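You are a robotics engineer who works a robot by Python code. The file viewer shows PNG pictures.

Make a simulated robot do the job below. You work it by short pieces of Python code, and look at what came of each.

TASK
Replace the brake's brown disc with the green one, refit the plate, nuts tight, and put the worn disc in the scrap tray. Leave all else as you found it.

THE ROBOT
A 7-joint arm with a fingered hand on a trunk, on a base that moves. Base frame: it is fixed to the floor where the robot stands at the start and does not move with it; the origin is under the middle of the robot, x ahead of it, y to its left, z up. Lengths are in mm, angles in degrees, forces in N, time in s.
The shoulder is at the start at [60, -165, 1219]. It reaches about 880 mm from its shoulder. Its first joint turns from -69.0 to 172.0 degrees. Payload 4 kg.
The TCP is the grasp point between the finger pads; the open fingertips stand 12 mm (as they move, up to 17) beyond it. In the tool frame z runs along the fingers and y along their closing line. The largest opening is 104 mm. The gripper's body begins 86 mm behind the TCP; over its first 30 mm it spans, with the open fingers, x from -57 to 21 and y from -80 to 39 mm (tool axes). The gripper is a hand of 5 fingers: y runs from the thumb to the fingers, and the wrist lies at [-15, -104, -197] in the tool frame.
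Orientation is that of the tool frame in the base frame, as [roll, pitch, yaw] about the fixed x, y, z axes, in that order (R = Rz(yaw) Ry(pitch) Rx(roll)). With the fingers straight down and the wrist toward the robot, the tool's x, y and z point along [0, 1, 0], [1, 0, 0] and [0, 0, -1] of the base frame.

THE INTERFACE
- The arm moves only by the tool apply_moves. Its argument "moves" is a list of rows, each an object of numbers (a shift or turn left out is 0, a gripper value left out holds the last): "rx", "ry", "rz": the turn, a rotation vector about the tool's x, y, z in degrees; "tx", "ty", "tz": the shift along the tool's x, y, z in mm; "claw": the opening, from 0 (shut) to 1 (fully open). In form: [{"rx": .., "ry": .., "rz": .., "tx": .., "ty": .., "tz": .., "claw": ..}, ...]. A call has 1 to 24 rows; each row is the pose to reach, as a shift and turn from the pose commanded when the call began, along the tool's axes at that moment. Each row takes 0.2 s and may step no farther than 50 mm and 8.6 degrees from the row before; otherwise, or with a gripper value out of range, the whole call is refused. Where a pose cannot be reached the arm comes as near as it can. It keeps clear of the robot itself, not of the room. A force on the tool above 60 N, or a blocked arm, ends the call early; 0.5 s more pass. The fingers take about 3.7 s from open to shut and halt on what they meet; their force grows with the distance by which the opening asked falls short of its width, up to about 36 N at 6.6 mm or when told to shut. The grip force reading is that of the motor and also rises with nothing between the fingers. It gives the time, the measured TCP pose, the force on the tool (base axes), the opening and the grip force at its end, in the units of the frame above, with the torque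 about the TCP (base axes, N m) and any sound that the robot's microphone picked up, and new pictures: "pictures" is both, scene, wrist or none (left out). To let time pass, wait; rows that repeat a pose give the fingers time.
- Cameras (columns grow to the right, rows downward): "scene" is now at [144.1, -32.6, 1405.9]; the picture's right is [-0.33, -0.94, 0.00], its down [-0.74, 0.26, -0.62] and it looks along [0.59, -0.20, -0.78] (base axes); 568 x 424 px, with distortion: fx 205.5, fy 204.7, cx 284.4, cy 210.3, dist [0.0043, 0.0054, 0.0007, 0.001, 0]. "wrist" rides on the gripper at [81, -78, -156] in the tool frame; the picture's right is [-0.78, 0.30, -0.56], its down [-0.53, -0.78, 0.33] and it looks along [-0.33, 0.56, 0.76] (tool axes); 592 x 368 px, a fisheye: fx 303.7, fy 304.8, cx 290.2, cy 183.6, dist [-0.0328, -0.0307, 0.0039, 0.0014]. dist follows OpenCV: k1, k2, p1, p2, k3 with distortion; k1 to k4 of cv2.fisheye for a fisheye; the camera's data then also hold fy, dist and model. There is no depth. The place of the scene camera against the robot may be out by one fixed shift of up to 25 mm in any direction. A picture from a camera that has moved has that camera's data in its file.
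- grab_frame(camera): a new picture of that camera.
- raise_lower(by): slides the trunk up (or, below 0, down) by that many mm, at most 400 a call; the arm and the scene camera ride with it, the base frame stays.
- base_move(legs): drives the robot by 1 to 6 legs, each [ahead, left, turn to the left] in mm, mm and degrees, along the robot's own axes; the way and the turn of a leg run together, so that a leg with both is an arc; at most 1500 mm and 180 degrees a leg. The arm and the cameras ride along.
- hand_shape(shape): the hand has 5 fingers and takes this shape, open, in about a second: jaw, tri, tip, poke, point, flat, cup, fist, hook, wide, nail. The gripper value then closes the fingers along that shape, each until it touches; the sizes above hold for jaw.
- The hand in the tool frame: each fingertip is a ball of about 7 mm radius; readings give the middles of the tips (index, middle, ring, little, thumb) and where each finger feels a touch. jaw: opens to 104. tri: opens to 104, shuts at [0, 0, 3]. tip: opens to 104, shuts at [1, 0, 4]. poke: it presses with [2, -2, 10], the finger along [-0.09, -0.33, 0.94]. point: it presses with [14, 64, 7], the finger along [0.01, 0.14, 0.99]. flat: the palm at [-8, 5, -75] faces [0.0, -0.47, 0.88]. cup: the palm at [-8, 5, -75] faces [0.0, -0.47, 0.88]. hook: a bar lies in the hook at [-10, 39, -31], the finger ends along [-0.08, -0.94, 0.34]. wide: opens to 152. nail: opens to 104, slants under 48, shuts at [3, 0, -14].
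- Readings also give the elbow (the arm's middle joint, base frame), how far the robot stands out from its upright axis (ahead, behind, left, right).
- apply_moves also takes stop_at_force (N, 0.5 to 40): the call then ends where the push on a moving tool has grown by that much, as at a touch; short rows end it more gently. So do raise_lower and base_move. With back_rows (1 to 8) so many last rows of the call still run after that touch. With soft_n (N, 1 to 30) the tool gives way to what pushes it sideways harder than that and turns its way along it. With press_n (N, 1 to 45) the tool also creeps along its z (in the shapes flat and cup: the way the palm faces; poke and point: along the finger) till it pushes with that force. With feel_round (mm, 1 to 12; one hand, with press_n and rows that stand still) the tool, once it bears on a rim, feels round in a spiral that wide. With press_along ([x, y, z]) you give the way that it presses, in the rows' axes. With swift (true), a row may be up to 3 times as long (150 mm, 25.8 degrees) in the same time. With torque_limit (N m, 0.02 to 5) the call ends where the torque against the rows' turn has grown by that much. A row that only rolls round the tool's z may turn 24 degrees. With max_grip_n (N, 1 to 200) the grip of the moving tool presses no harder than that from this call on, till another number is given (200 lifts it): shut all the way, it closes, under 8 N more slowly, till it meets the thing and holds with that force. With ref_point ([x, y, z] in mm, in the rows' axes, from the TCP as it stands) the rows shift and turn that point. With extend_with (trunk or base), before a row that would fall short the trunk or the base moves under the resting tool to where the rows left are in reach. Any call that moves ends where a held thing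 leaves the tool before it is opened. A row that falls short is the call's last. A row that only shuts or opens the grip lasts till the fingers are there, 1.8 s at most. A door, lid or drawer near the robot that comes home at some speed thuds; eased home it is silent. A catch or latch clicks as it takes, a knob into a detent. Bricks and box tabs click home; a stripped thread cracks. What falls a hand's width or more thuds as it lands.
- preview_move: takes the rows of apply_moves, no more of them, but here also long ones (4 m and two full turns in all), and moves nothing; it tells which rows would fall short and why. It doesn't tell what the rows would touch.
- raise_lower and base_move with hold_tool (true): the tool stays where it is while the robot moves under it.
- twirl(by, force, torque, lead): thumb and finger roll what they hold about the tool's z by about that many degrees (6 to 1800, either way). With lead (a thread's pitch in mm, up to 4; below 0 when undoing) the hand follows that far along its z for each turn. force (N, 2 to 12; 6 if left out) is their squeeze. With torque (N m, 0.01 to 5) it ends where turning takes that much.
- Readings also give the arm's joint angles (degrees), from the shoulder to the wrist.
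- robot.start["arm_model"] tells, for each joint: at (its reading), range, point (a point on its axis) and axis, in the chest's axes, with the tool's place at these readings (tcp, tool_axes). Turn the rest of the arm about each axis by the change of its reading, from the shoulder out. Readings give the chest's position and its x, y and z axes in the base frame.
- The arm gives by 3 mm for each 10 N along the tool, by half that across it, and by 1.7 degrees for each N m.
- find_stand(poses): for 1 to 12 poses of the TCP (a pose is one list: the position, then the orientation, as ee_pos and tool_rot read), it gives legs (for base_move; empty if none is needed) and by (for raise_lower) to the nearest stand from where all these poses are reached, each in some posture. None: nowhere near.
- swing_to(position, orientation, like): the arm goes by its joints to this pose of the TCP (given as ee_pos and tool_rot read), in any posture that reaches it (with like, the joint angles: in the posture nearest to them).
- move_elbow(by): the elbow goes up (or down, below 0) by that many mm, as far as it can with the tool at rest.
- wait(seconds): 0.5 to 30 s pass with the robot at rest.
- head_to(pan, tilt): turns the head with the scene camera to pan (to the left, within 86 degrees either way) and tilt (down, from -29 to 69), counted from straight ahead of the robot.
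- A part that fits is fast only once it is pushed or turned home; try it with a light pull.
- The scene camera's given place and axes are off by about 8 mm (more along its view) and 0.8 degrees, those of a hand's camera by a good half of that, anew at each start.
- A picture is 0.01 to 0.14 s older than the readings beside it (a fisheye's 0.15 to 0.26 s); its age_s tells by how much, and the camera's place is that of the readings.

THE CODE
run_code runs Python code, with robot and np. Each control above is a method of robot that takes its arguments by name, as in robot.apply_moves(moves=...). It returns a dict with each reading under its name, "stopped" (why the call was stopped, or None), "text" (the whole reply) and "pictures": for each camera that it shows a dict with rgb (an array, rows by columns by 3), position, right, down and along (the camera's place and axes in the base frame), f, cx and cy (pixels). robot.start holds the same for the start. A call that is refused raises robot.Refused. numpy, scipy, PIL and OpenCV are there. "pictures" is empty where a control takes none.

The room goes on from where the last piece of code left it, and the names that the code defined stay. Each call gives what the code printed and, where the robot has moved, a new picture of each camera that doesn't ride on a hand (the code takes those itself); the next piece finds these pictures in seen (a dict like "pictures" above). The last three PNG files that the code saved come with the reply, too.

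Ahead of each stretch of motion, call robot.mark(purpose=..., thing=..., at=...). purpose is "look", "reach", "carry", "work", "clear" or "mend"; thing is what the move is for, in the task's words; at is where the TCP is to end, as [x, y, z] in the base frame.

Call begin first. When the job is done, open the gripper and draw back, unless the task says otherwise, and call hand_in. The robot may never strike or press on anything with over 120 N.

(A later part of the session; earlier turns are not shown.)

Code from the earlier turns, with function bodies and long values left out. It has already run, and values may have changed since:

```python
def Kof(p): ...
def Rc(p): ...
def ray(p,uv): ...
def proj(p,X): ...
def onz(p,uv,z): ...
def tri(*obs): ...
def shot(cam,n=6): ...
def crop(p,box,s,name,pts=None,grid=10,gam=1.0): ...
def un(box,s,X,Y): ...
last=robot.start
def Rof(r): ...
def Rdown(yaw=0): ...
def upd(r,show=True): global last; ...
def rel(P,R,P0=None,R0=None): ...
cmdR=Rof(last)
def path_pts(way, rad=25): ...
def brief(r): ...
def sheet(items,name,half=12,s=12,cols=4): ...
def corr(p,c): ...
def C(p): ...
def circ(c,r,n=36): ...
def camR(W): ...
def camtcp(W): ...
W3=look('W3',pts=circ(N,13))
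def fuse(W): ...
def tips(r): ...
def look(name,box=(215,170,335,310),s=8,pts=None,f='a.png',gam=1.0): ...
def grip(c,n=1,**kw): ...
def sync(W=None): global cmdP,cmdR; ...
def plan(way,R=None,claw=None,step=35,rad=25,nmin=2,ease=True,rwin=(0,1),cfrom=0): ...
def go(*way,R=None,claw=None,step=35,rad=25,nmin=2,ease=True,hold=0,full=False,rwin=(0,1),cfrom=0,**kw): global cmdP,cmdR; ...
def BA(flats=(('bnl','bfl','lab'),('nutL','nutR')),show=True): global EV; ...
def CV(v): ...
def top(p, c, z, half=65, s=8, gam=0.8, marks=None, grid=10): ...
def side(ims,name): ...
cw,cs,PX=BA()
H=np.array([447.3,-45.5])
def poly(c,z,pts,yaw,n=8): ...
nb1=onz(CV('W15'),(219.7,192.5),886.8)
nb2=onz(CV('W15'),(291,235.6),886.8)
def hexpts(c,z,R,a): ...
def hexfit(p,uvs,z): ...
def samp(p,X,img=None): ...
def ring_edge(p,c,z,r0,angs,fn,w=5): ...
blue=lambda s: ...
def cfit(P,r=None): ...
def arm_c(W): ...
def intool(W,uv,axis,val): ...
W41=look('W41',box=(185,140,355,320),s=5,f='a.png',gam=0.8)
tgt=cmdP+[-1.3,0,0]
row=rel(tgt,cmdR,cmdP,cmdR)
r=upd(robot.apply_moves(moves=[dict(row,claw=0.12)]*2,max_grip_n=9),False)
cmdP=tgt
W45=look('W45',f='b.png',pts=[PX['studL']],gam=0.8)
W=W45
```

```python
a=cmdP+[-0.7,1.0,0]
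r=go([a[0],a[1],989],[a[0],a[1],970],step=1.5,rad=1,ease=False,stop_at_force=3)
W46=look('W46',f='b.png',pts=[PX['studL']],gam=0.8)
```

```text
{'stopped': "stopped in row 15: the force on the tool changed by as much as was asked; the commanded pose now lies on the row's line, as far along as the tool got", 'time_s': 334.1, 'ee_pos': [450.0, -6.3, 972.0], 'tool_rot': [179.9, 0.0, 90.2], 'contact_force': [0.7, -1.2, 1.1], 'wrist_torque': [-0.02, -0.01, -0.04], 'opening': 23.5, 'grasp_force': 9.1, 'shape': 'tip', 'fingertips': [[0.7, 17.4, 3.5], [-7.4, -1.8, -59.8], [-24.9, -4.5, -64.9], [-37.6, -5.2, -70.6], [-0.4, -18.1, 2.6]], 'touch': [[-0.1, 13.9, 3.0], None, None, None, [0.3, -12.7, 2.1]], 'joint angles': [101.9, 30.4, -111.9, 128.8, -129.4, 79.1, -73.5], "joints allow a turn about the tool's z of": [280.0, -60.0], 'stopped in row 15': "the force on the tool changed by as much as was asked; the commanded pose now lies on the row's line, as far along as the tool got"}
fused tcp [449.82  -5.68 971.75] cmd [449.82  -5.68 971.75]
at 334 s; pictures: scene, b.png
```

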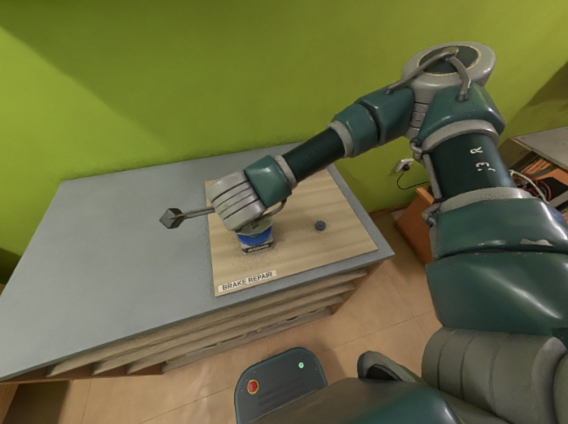

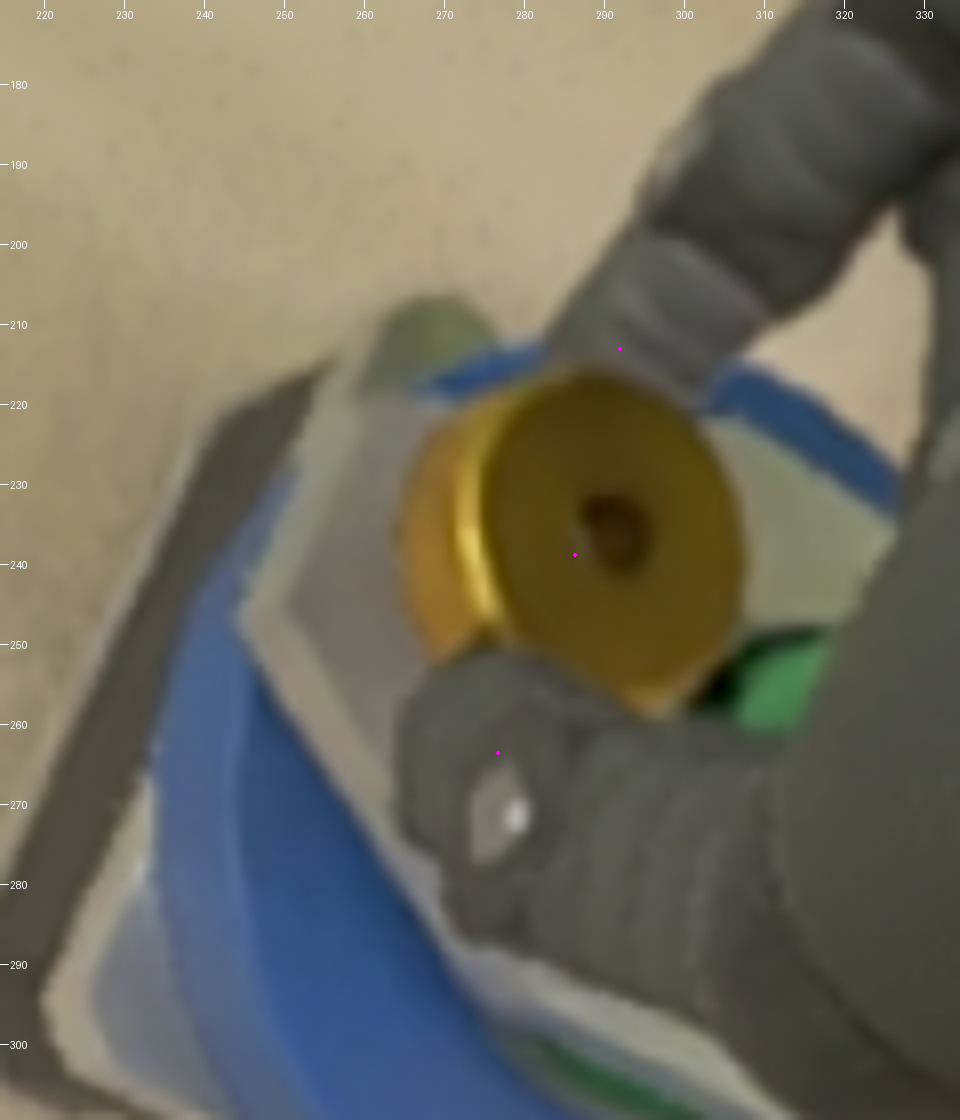

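```python
robot.mark(purpose='work',thing='left nut',at=[450,-6,968])
r=upd(robot.twirl(by=1800,force=8,lead=1.0,torque=0.12))
W47=look('W47',f='b.png',pts=circ(PX['nutL'],12.5),gam=0.8)
```

```text
time_s: 402.3
ee_pos: [453.3, -3.3, 968.4]
tool_rot: [-179.7, -0.7, 45.9]
contact_force: [-0.7, -1.0, -0.5]
mean force: [1.1, 0.49, 0.01]
wrist_torque: [-0.02, -0.02, -0.03]
opening: 33.1
grasp_force: 0.2
shape: tip
fingertips: [[-0.3, 21.9, 3.3], [-8.4, -3.6, -48.3], [-24.7, -7.1, -58.4], [-37.5, -7.5, -62.8], [-1.3, -22.8, 3.0]]
joint angles: [96.1, 17.8, -105.5, 117.0, -113.6, 104.6, -37.1]
elbow: [391.1, -250.1, 1249.7]
trunk travel left (down, up): [-713.0, 197.0]
robot x, y, heading: [-2.8, 2.9, -0.2]
stands out: [494.0, 240.0, 240.0, 317.0]
chest position: [3.4, -1.5, 1217.6]
chest axes: [[1.0, 0.0, -0.0027], [0.0, 1.0, 0.0014], [0.0027, -0.0014, 1.0]]
head pan, tilt: [-19.1, 51.6]
fingers rolled: 1171.0
strokes: 29
stopped: the twist at the wrist rose to the torque asked for
fused tcp [452.76  -2.98 968.2 ] cmd [449.82  -5.68 971.75]
at 402 s; pictures: scene, b.png
```

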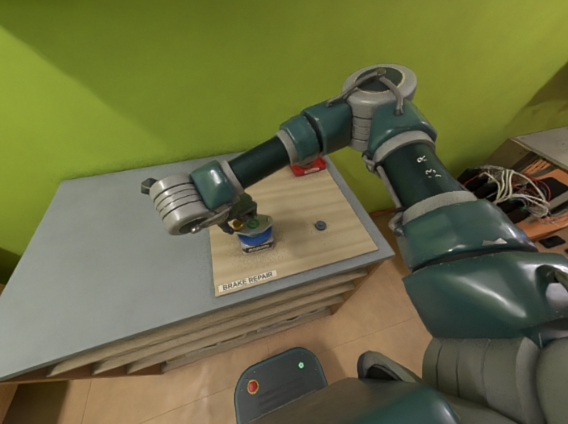

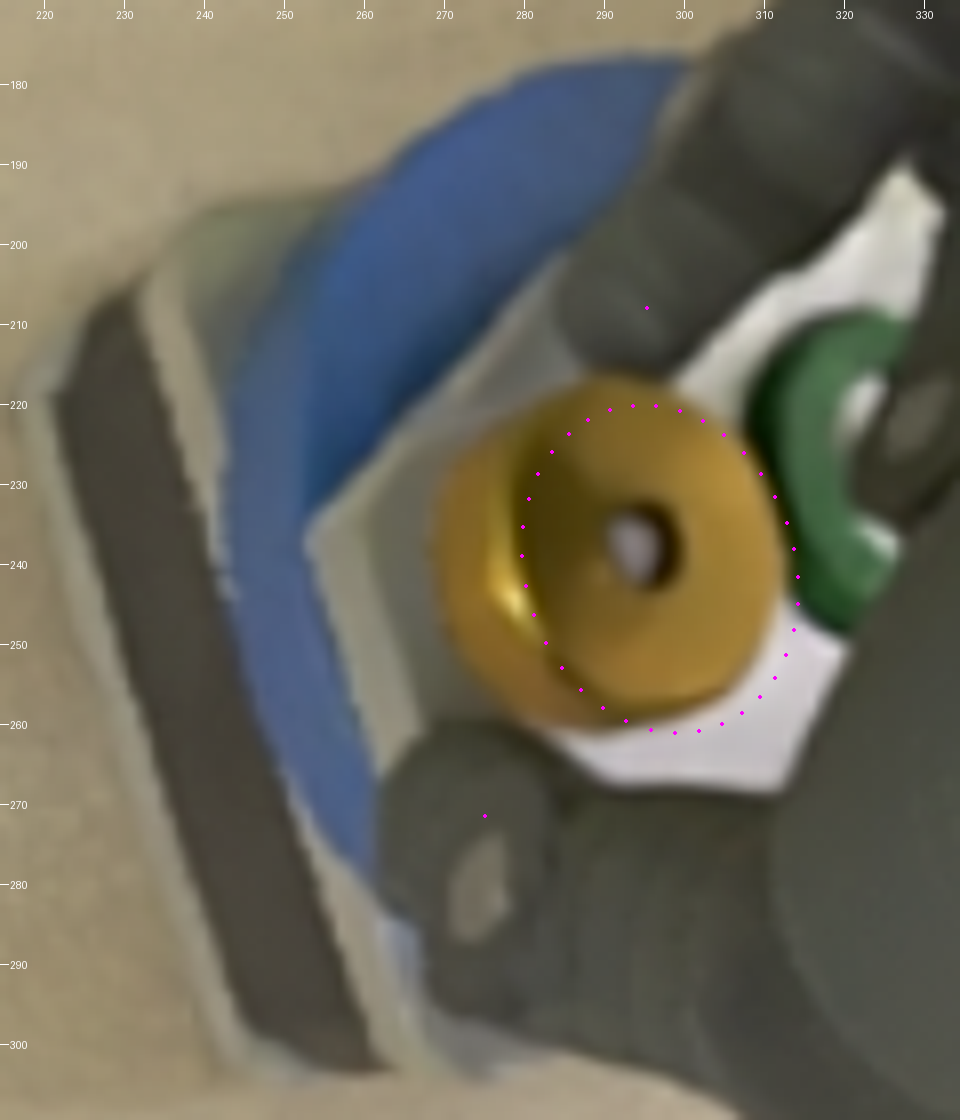

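```python
sync(W47)
print(onz(C(W47),(295.2,237.8),972))
go([450.3,-6.4,968.6],R=Rdown(15),claw=0.36)
W48=look('W48',f='b.png',pts=circ(PX['nutL'],12.5),gam=0.8)
```

```text
[450.29  -4.96 972.  ]
{'stopped': None, 'time_s': 404.9, 'ee_pos': [450.0, -6.7, 967.6], 'tool_rot': [180.0, 0.2, 105.2], 'contact_force': [-0.1, 0.0, -0.3], 'wrist_torque': [0.04, 0.03, -0.03], 'opening': 38.9, 'grasp_force': 0.0, 'shape': 'tip', 'fingertips': [[0.2, 24.7, 4.4], [-9.5, -4.0, -46.5], [-25.0, -6.5, -55.6], [-35.8, -7.5, -61.5], [0.3, -27.7, 2.7]], 'joint angles': [103.6, 35.3, -115.1, 129.6, -132.1, 66.6, -87.6], "joints allow a turn about the tool's z of": [300.0, -40.0]}
fused tcp [449.72  -7.19 967.47] cmd [450.3  -6.4 968.6]
at 405 s; pictures: scene, b.png
```

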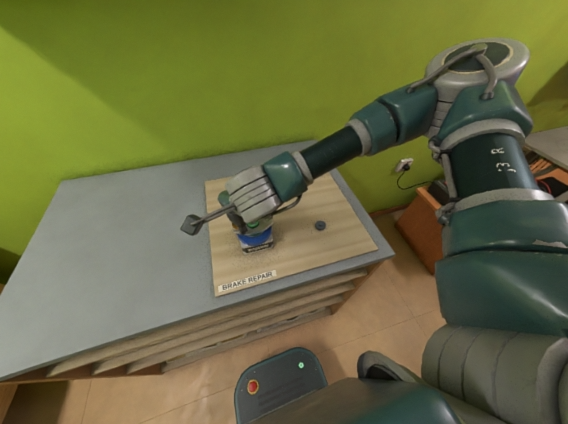

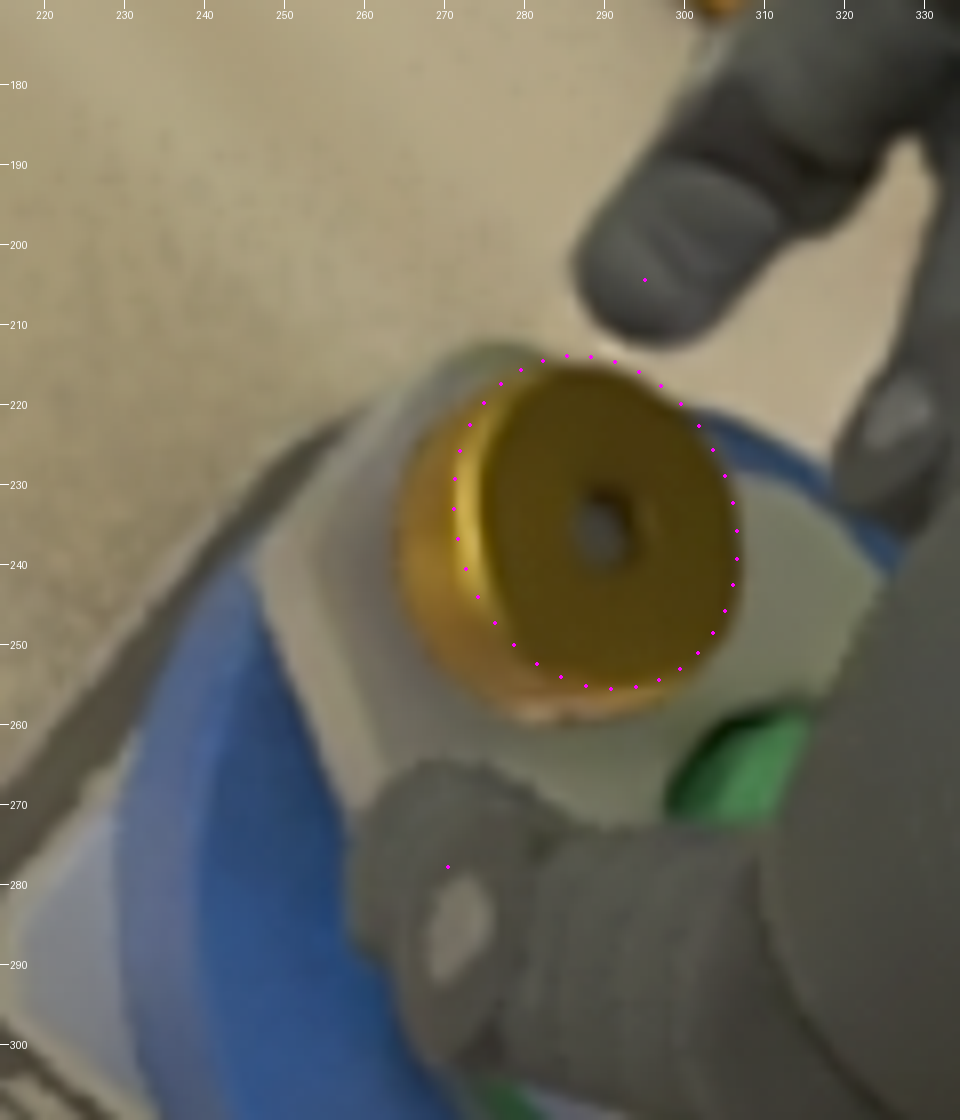

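```python
grip(0.05,3,max_grip_n=22)
r=upd(robot.apply_moves(moves=[dict(rz=2.0*(i+1)) for i in range(22)]+[dict(rz=44.0)]*2,torque_limit=0.25),False);brief(r)
W49=look('W49',f='b.png',pts=circ(PX['nutL'],12.5),gam=0.8)
```

```text
{'stopped': None, 'time_s': 406.6, 'ee_pos': [449.8, -8.9, 967.3], 'tool_rot': [179.9, 0.3, 104.8], 'contact_force': [0.2, -2.8, 0.0], 'mean force': [0.22, -0.33, 0.29], 'wrist_torque': [-0.01, -0.04, -0.13], 'opening': 21.3, 'grasp_force': 21.9, 'shape': 'tip', 'fingertips': [[3.0, 17.2, 4.5], [-9.3, -3.5, -55.9], [-24.5, -6.3, -64.3], [-36.0, -6.8, -68.9], [0.5, -17.4, 2.3]], 'touch': [[2.9, 12.8, 4.3], None, None, None, [1.2, -11.9, 1.8]], 'joint angles': [103.6, 35.2, -115.0, 129.6, -132.1, 66.9, -87.3], "joints allow a turn about the tool's z of": [300.0, -40.0]}
{'stopped': 'stopped in row 13: the torque grew by the amount asked; the commanded pose is now the measured one', 'time_s': 410.5, 'ee_pos': [450.2, -7.2, 966.7], 'tool_rot': [-180.0, 0.0, 82.2], 'contact_force': [0.9, -1.7, -0.7], 'wrist_torque': [0.02, 0.04, 0.35], 'opening': 19.2, 'grasp_force': 22.8, 'shape': 'tip', 'fingertips': [[0.0, 15.3, 4.1], [-9.1, -3.5, -59.4], [-24.5, -3.4, -66.0], [-37.2, -5.9, -70.4], [0.7, -17.0, 2.8]], 'touch': [[-0.1, 13.5, 3.7], None, None, None, [2.0, -13.3, 3.4]], 'joint angles': [101.1, 28.0, -111.7, 127.8, -128.0, 84.3, -66.1], "joints allow a turn about the tool's z of": [270.0, -70.0], 'stopped in row 13': 'the torque grew by the amount asked; the commanded pose is now the measured one'}
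fused tcp [449.47  -6.83 967.22] cmd [450.3  -6.4 968.6]
at 411 s; pictures: scene, b.png
```

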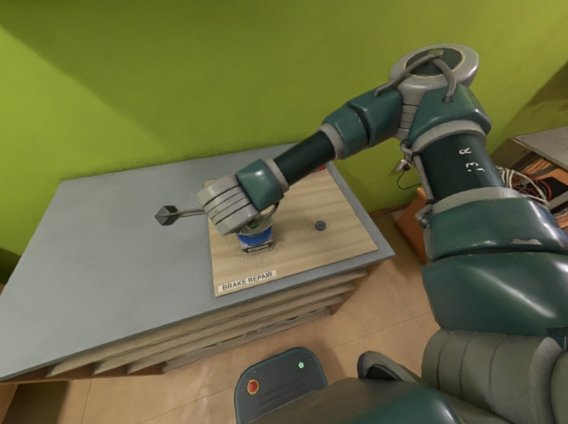

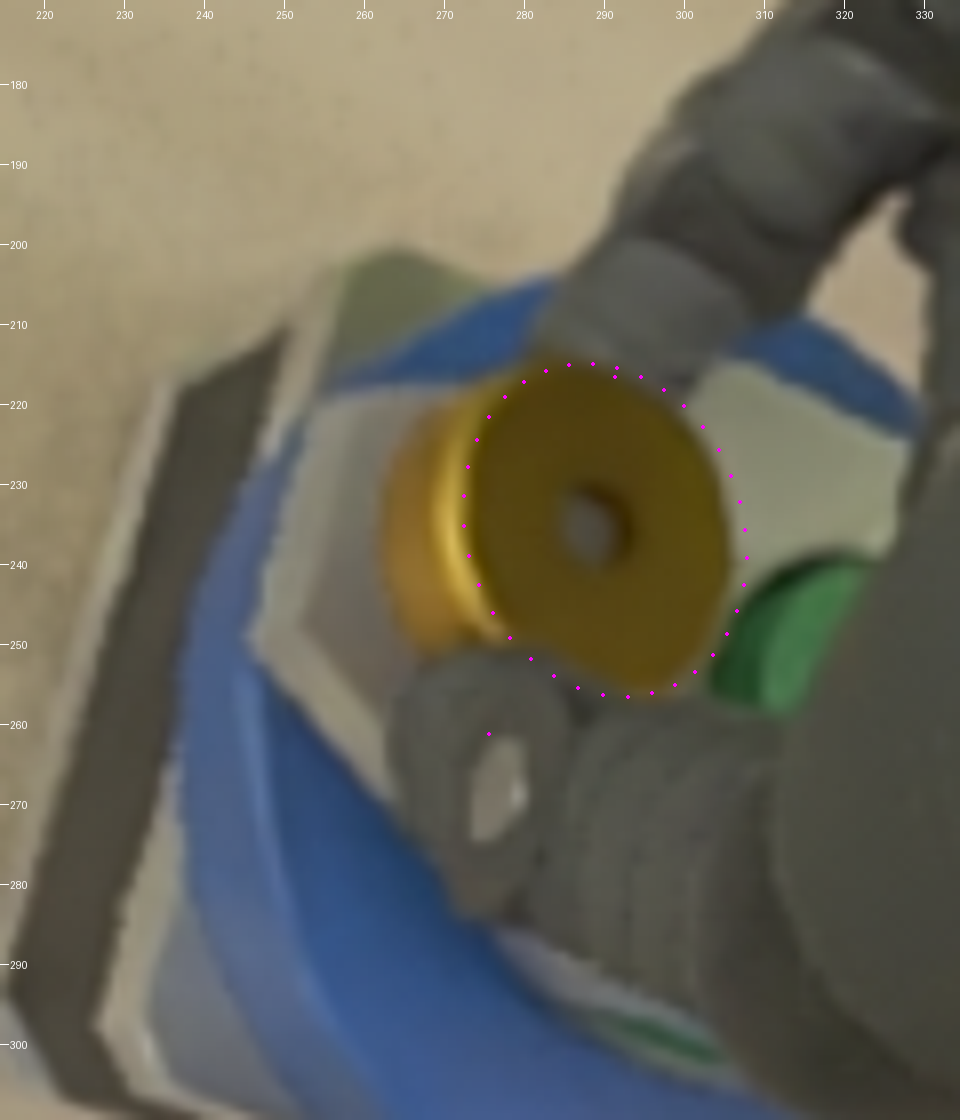

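```python
print([l for l in last['text'].split('\n') if 'sound' in l or 'heard' in l])
sync(W49)
robot.mark(purpose='clear',thing='left nut',at=[450,-7,967])
grip(0.38)
robot.mark(purpose='reach',thing='right nut',at=[591.8,-15,884])
go([cmdP[0],cmdP[1],1010],[591.3,-15.2,995],[591.3,-15.2,900],R=Rdown(0),rad=35,rwin=(0.1,0.85))
W=look('W50',f='a.png',pts=circ(nb2,12.5))
e=np.array([591.8,-15.0,900])-W['P'];print(e)
a=cmdP+0.7*e
go([a[0],a[1],a[2]-15.8],step=6,stop_at_force=4)
W51=look('W51',f='b.png',pts=circ(nb2,12.5))
```

```text
[]
{'stopped': None, 'time_s': 412.0, 'ee_pos': [449.7, -7.5, 967.1], 'tool_rot': [179.8, -0.1, 81.8], 'contact_force': [0.1, 0.0, 1.3], 'mean force': [0.15, -0.71, -0.21], 'wrist_torque': [0.0, 0.01, 0.01], 'opening': 39.5, 'grasp_force': 0.0, 'shape': 'tip', 'fingertips': [[0.0, 26.8, 3.5], [-8.4, -3.4, -47.5], [-25.8, -6.2, -57.5], [-36.9, -8.1, -63.3], [0.5, -28.6, 3.0]], 'joint angles': [101.1, 27.9, -111.6, 127.8, -127.7, 84.6, -65.7], "joints allow a turn about the tool's z of": [270.0, -70.0]}
{'stopped': None, 'time_s': 414.7, 'ee_pos': [592.4, -16.2, 900.5], 'tool_rot': [179.9, 0.2, 89.5], 'contact_force': [0.3, 0.1, -1.1], 'wrist_torque': [0.01, 0.02, -0.04], 'opening': 39.5, 'grasp_force': 0.0, 'shape': 'tip', 'fingertips': [[0.0, 26.8, 3.5], [-9.1, -3.7, -47.2], [-24.9, -6.8, -54.0], [-35.2, -8.5, -61.9], [0.5, -28.6, 3.0]], 'joint angles': [93.0, 26.6, -114.1, 98.6, -131.7, 61.5, -89.5], "joints allow a turn about the tool's z of": [150.0, -40.0]}
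fused tcp [592.44 -16.51 900.59] cmd [591.3 -15.2 900. ]
[-0.64  1.51 -0.59]
{'stopped': None, 'time_s': 415.9, 'ee_pos': [590.2, -16.0, 883.2], 'tool_rot': [179.9, 0.2, 89.5], 'contact_force': [-1.0, 1.3, 0.4], 'wrist_torque': [-0.01, 0.0, 0.01], 'opening': 39.5, 'grasp_force': 0.0, 'shape': 'tip', 'fingertips': [[0.0, 26.8, 3.5], [-9.1, -3.7, -47.2], [-24.9, -6.8, -54.0], [-35.2, -8.5, -61.9], [0.5, -28.6, 3.0]], 'joint angles': [91.2, 26.1, -114.7, 97.8, -133.7, 60.8, -88.3], "joints allow a turn about the tool's z of": [140.0, -40.0]}
fused tcp [591.16 -15.61 883.4 ] cmd [590.85 -14.14 883.78]
at 416 s; pictures: scene, a.png, b.png
```

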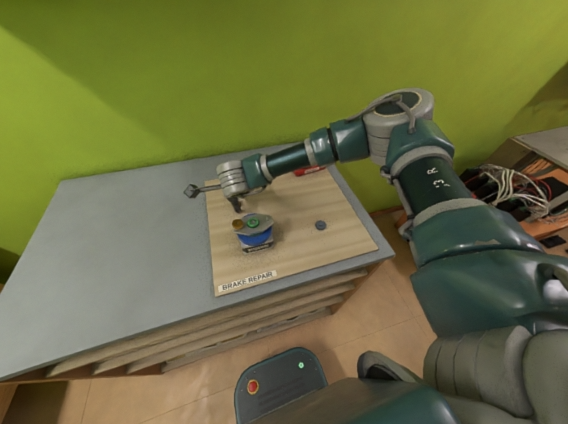

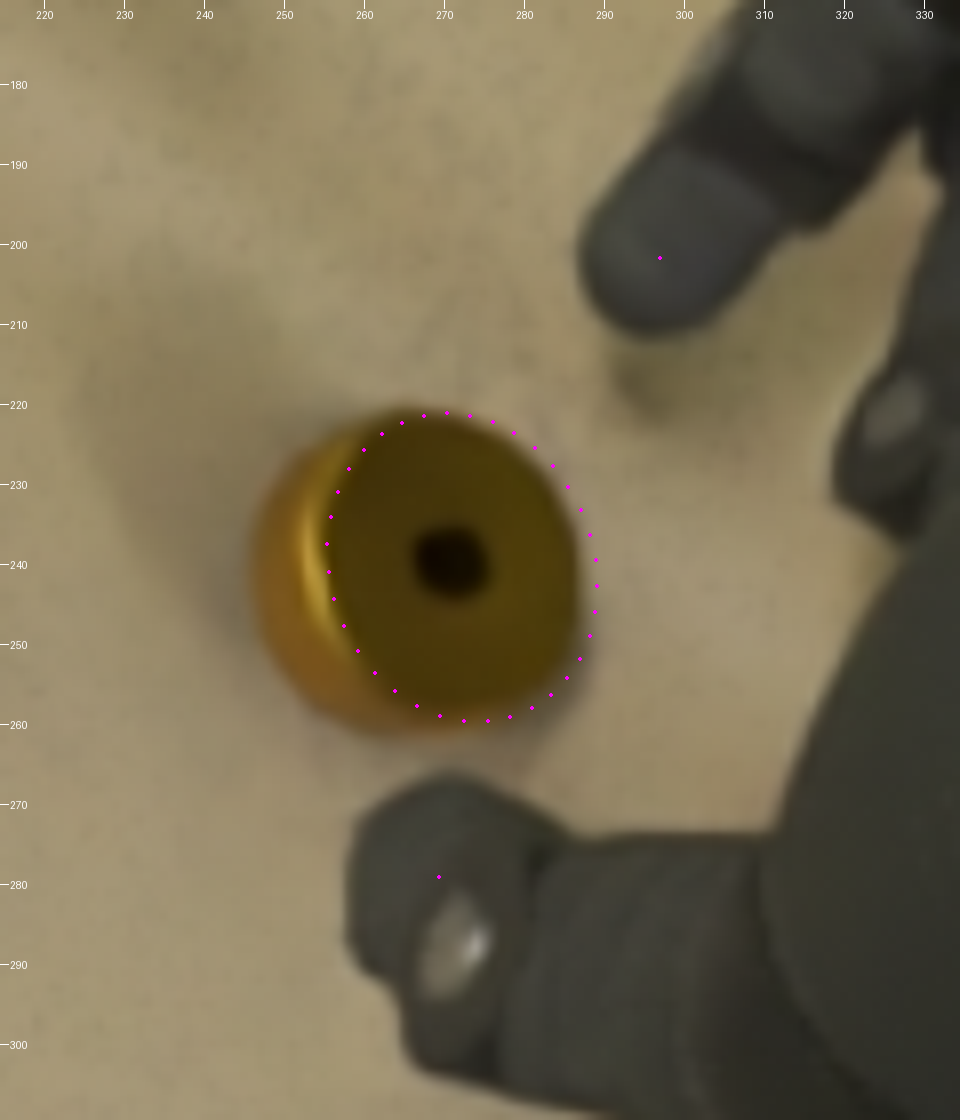

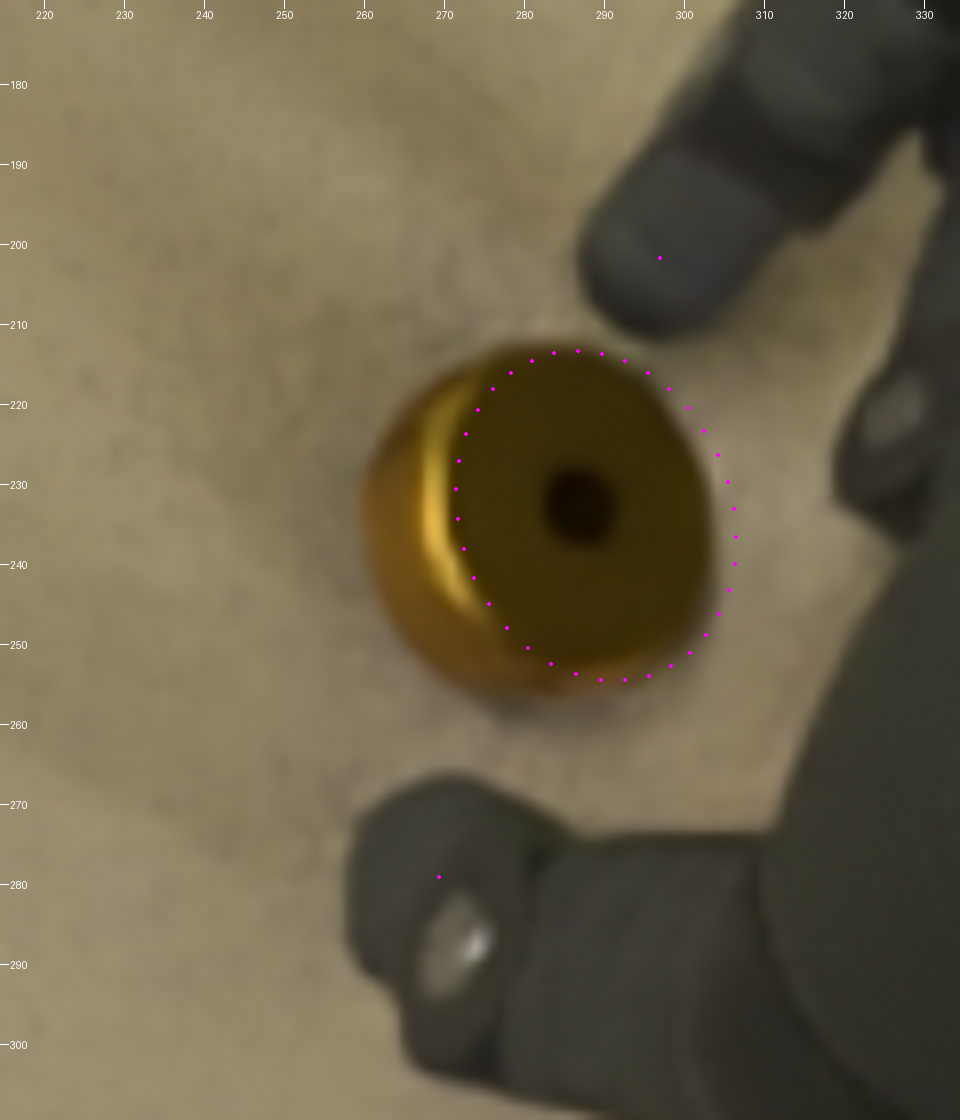

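```python
d=onz(C(W51),(287,233),886.8)-onz(C(W51),(290.2,235.5),886.8);print(d)
tgt=cmdP+d;row=rel(tgt,cmdR,cmdP,cmdR)
r=upd(robot.apply_moves(moves=[dict(row,claw=0.34),dict(row,claw=0.12),dict(row,claw=0.12)],max_grip_n=9),False);brief(r);cmdP=tgt
assert r['grasp_force']>5 and r['opening']>16
W52=look('W52',f='a.png')
robot.mark(purpose='carry',thing='right nut',at=[446,-84,972])
go([cmdP[0],cmdP[1],1008],[446,-83.8,1018],[446,-83.8,992],rad=35,step=30)
W53=look('W53',f='b.png',pts=[PX['nutR']-[0,0,17]],gam=0.8)
```

```text
[0.35 2.55 0.  ]
{'stopped': None, 'time_s': 417.6, 'ee_pos': [591.3, -12.3, 884.9], 'tool_rot': [179.9, 0.2, 89.5], 'contact_force': [-0.2, -0.7, 0.1], 'mean force': [0.03, -0.01, -0.17], 'wrist_torque': [0.01, -0.01, -0.02], 'opening': 25.4, 'grasp_force': 8.8, 'shape': 'tip', 'fingertips': [[0.5, 16.4, 3.1], [-8.4, -2.9, -54.5], [-25.4, -7.4, -62.2], [-36.3, -7.2, -67.3], [-0.3, -19.1, 2.0]], 'touch': [[1.2, 11.5, 3.1], None, None, None, [-0.3, -12.8, 2.0]], 'joint angles': [91.1, 25.8, -114.6, 97.5, -133.6, 60.8, -88.4], "joints allow a turn about the tool's z of": [140.0, -40.0]}
fused tcp [592.08 -12.81 884.71] cmd [591.2  -11.59 883.78]
{'stopped': None, 'time_s': 421.1, 'ee_pos': [446.2, -85.1, 992.4], 'tool_rot': [179.9, 0.2, 89.5], 'contact_force': [0.7, -0.6, -0.7], 'wrist_torque': [0.0, 0.0, 0.01], 'opening': 25.4, 'grasp_force': 8.9, 'shape': 'tip', 'fingertips': [[0.5, 16.4, 3.1], [-7.8, -1.8, -57.1], [-25.1, -4.9, -64.7], [-37.2, -5.7, -70.8], [-0.3, -19.1, 2.0]], 'touch': [[0.4, 11.7, 2.9], None, None, None, [-0.4, -13.1, 1.6]], 'joint angles': [106.2, 47.2, -113.1, 135.3, -128.5, 75.8, -83.4], "joints allow a turn about the tool's z of": [290.0, -50.0]}
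fused tcp [446.63 -85.46 992.96] cmd [446.  -83.8 992. ]
at 421 s; pictures: scene, a.png, b.png
```

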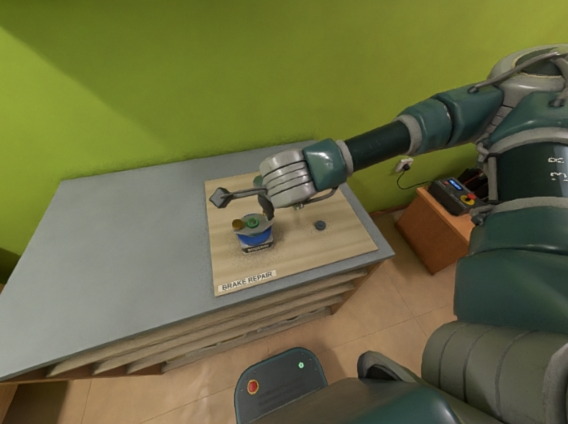

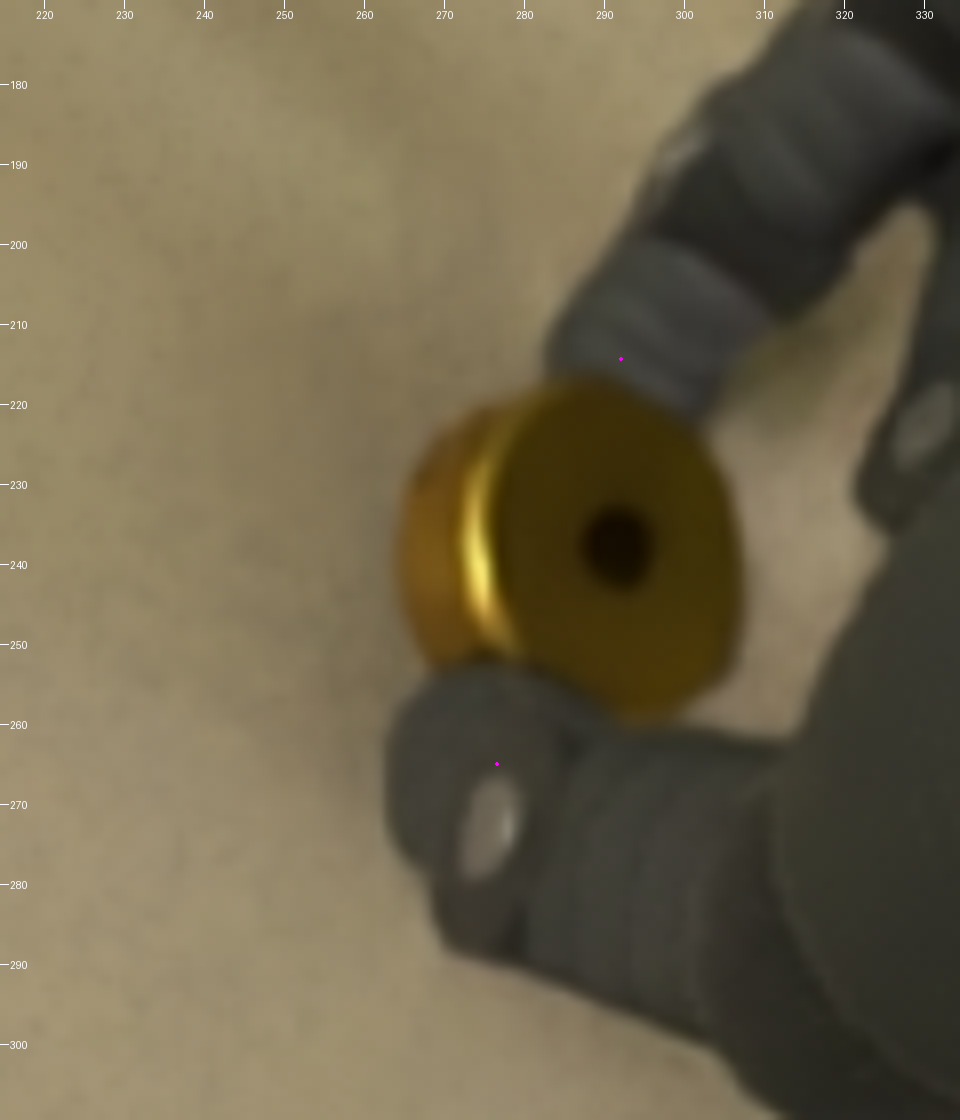

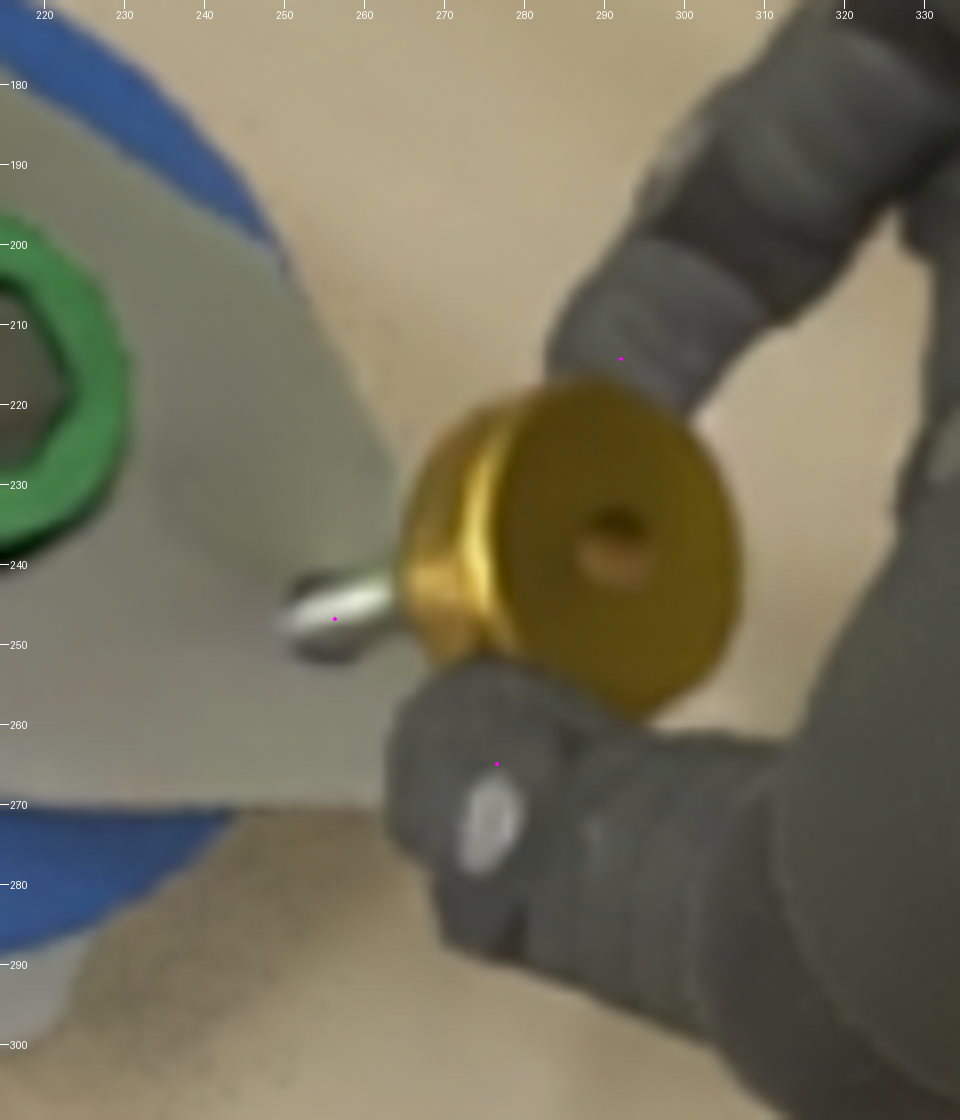

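```python
W=W53
s=onz(C(W),(255.7,246.6),955.3);n=onz(C(W),(291.4,237.8),W['P'][2]+3.0);print(s,n)
d=np.r_[(s-n)[:2]+[-0.3,-0.4],0];print(d)
assert np.linalg.norm(d)<5
a=cmdP+d
r=go([a[0],a[1],988.5],[a[0],a[1],968],step=1.5,rad=1,ease=False,stop_at_force=3)
W54=look('W54',f='b.png',gam=0.8)
```

```text
[445.51 -83.78 955.3 ] [445.34 -86.56 995.96]
[-0.13  2.38  0.  ]
{'stopped': "stopped in row 11: the force on the tool changed by as much as was asked; the commanded pose now lies on the row's line, as far along as the tool got", 'time_s': 423.8, 'ee_pos': [445.5, -82.4, 982.2], 'tool_rot': [179.9, 0.1, 89.5], 'contact_force': [-0.1, -0.1, 1.3], 'wrist_torque': [0.01, -0.02, -0.01], 'opening': 25.5, 'grasp_force': 8.8, 'shape': 'tip', 'fingertips': [[0.5, 16.4, 3.1], [-7.8, -1.8, -57.1], [-25.1, -4.9, -64.7], [-37.2, -5.7, -70.8], [0.2, -18.0, 2.5]], 'touch': [[1.1, 12.1, 2.5], None, None, None, [-0.3, -12.9, 1.9]], 'joint angles': [104.4, 46.4, -113.8, 135.2, -130.8, 75.8, -82.1], "joints allow a turn about the tool's z of": [290.0, -60.0], 'stopped in row 11': "the force on the tool changed by as much as was asked; the commanded pose now lies on the row's line, as far along as the tool got"}
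fused tcp [445.13 -82.85 981.66] cmd [445.13 -82.85 981.66]
at 424 s; pictures: scene, b.png
```

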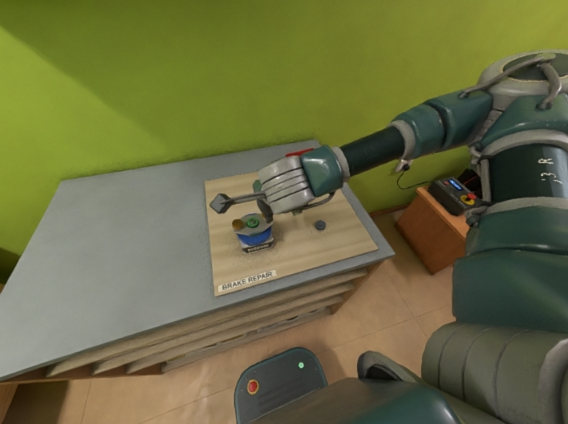

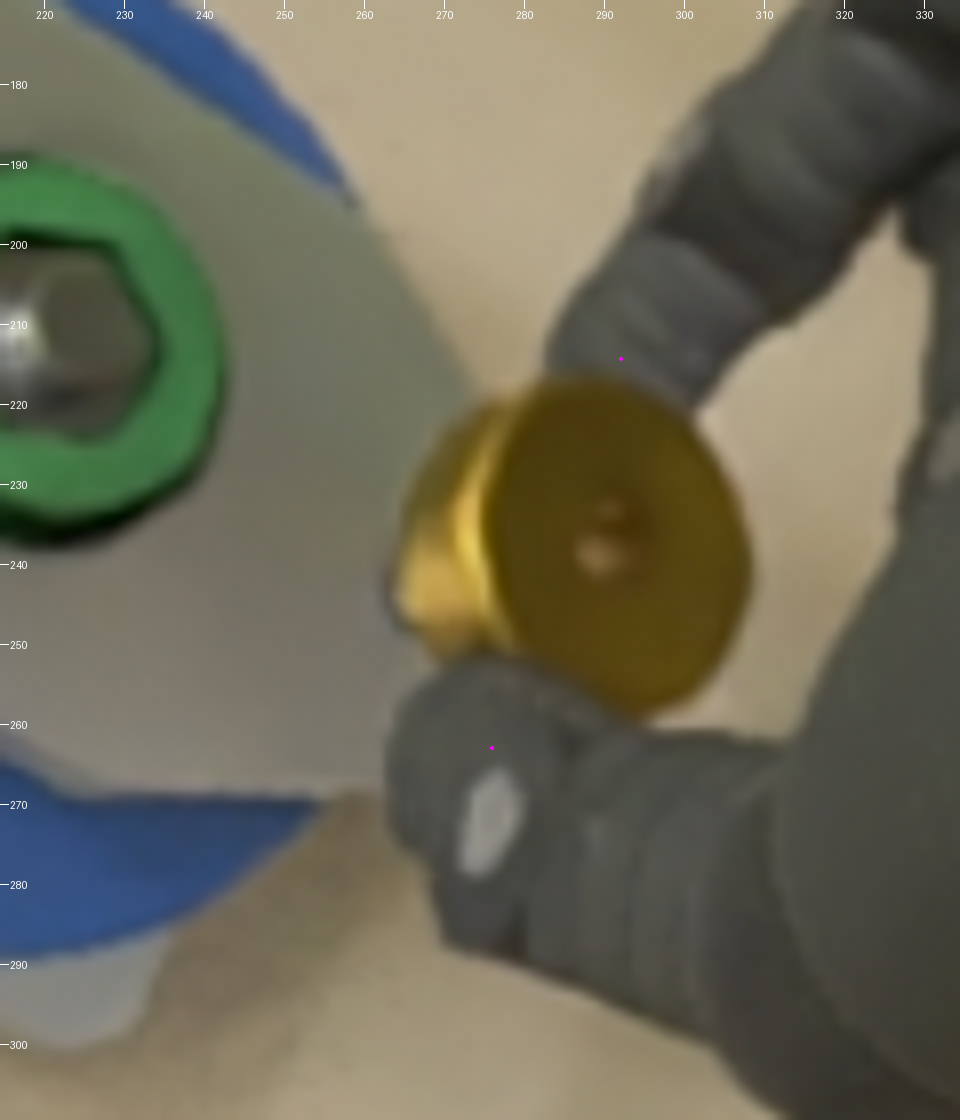

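```python
green=lambda s:(s[:,1]-s[:,0])/(s.sum(1)+10)
def hub_c(W):
    E=ring_edge(C(W),H+[0,1],959.7,14.5,np.arange(-110,40,5),lambda s:-green(s),w=3.5);return cfit(E,14.3)
h3,h4=hub_c(W53),hub_c(W54);print(h3,h4)
st=s[:2]-h3[0]+h4[0];n=onz(C(W54),(291.6,237.6),W54['P'][2]+3.0);print('stud',st,'nut',n,st-n[:2])
print('stud rel hub',s[:2]-h3[0],(PX['nutR']-PX['nutL'])[:2]/2)
print('hole left edge',onz(C(W54),(262,243.7),955.3),onz(C(W53),(249.7,246.3),955.3))
side([top(C(W),(446,-65),959.7,half=38,s=7,grid=5,marks=circ([*h[0],0],14.3)) for W,h in((W53,h3),(W54,h4))],'a.png')
```

```text
(array([446.33, -44.86]), np.float64(0.19048032954340519)) (array([446.92, -45.23]), np.float64(0.22083603940672))
stud [446.1  -84.15] nut [444.02 -84.03 984.66] [ 2.08 -0.12]
stud rel hub [ -0.82 -38.92] [ -1.36 -39.24]
hole left edge [443.61 -80.04 955.3 ] [443.5  -79.51 955.3 ]
at 424 s; pictures: a.png
```

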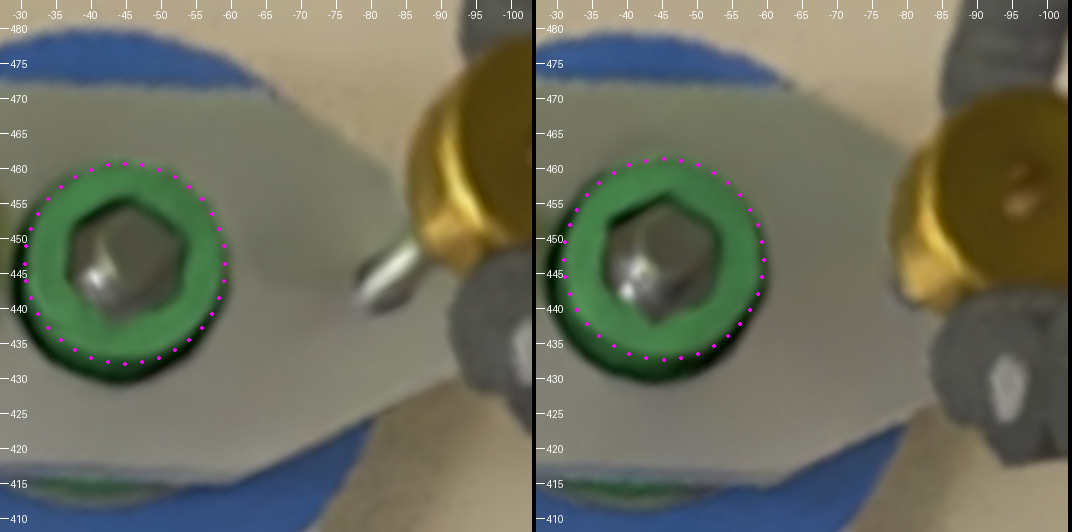

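```python
a=cmdP+[1.8,-0.4,0]
r=go([a[0],a[1],982.6],[a[0],a[1],968],step=1.0,rad=0.3,ease=False,stop_at_force=3)
W55=look('W55',f='b.png',gam=0.8)
h5=hub_c(W55);print(h5,h5[0]+[-1.1,-39.1]-onz(C(W55),(291.6,237.6),W55['P'][2]+3.0)[:2])
```

```text
{'stopped': "stopped in row 15: the force on the tool changed by as much as was asked; the commanded pose now lies on the row's line, as far along as the tool got", 'time_s': 427.4, 'ee_pos': [445.9, -83.2, 972.2], 'tool_rot': [179.9, 0.2, 89.5], 'contact_force': [-0.3, -1.2, -1.1], 'wrist_torque': [0.01, -0.01, -0.01], 'opening': 24.6, 'grasp_force': 9.3, 'shape': 'tip', 'fingertips': [[1.2, 17.6, 3.3], [-7.8, -1.8, -57.1], [-25.1, -4.9, -64.7], [-37.2, -5.7, -70.8], [0.2, -18.0, 2.5]], 'touch': [[1.6, 12.9, 3.7], None, None, None, [-0.7, -11.9, 1.2]], 'joint angles': [103.0, 46.1, -114.3, 134.5, -132.5, 75.5, -81.7], "joints allow a turn about the tool's z of": [290.0, -60.0], 'stopped in row 15': "the force on the tool changed by as much as was asked; the commanded pose now lies on the row's line, as far along as the tool got"}
fused tcp [446.82 -82.45 972.57] cmd [446.82 -82.45 972.57]
(array([447.16, -44.47]), np.float64(0.21818653760705908)) [0.35 0.06]
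at 427 s; pictures: scene, b.png
```

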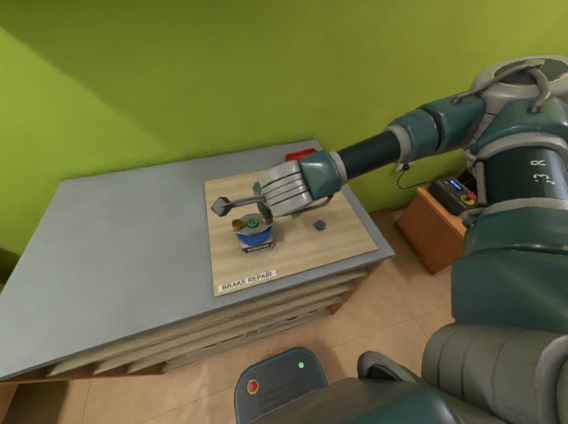

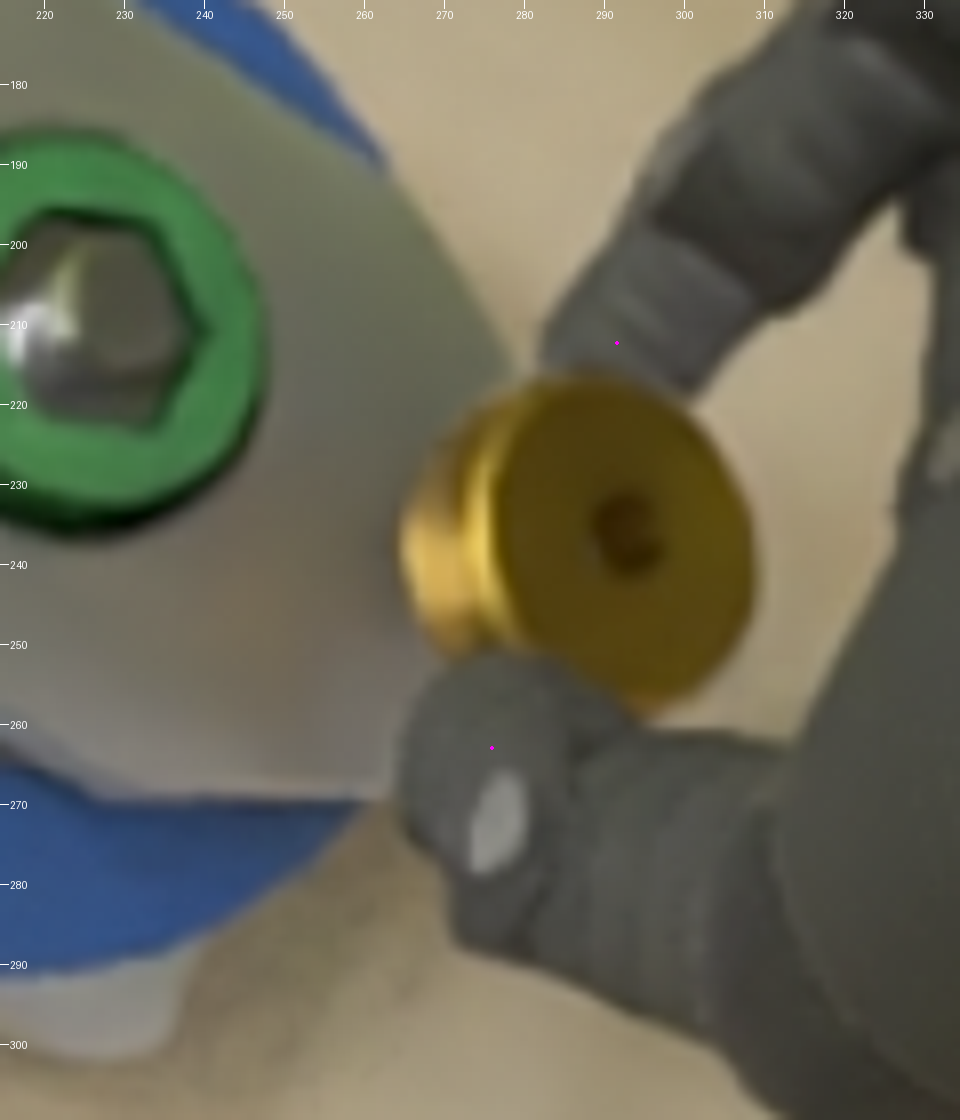

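```python
robot.mark(purpose='work',thing='right nut',at=[446.5,-83.5,968])
r=upd(robot.twirl(by=1800,force=8,lead=1.0,torque=0.12))
W56=look('W56',f='b.png',pts=circ(PX['nutR'],12.5),gam=0.8)
```

```text
time_s: 486.7
ee_pos: [445.9, -81.3, 968.4]
tool_rot: [179.9, 0.2, 89.5]
contact_force: [0.5, 1.1, 0.1]
wrist_torque: [-0.02, 0.04, 0.0]
opening: 33.9
grasp_force: 0.1
shape: tip
fingertips: [[0.3, 22.0, 4.0], [-8.8, -3.0, -51.2], [-24.5, -5.8, -58.7], [-35.8, -7.0, -66.2], [1.2, -23.0, 2.4]]
joint angles: [102.5, 45.9, -114.5, 134.4, -133.2, 75.4, -81.3]
elbow: [304.0, -397.4, 1263.6]
trunk travel left (down, up): [-712.0, 198.0]
robot x, y, heading: [-2.8, 2.7, -0.2]
stands out: [494.0, 240.0, 240.0, 473.0]
chest position: [2.4, -4.2, 1217.7]
chest axes: [[1.0, -0.0003, -0.0023], [0.0003, 1.0, 0.0023], [0.0023, -0.0023, 1.0]]
head pan, tilt: [-19.1, 51.6]
fingers rolled: 1312.0
strokes: 30
fused tcp [446.48 -82.04 968.5 ] cmd [446.82 -82.45 972.57]
at 487 s; pictures: scene, b.png
```

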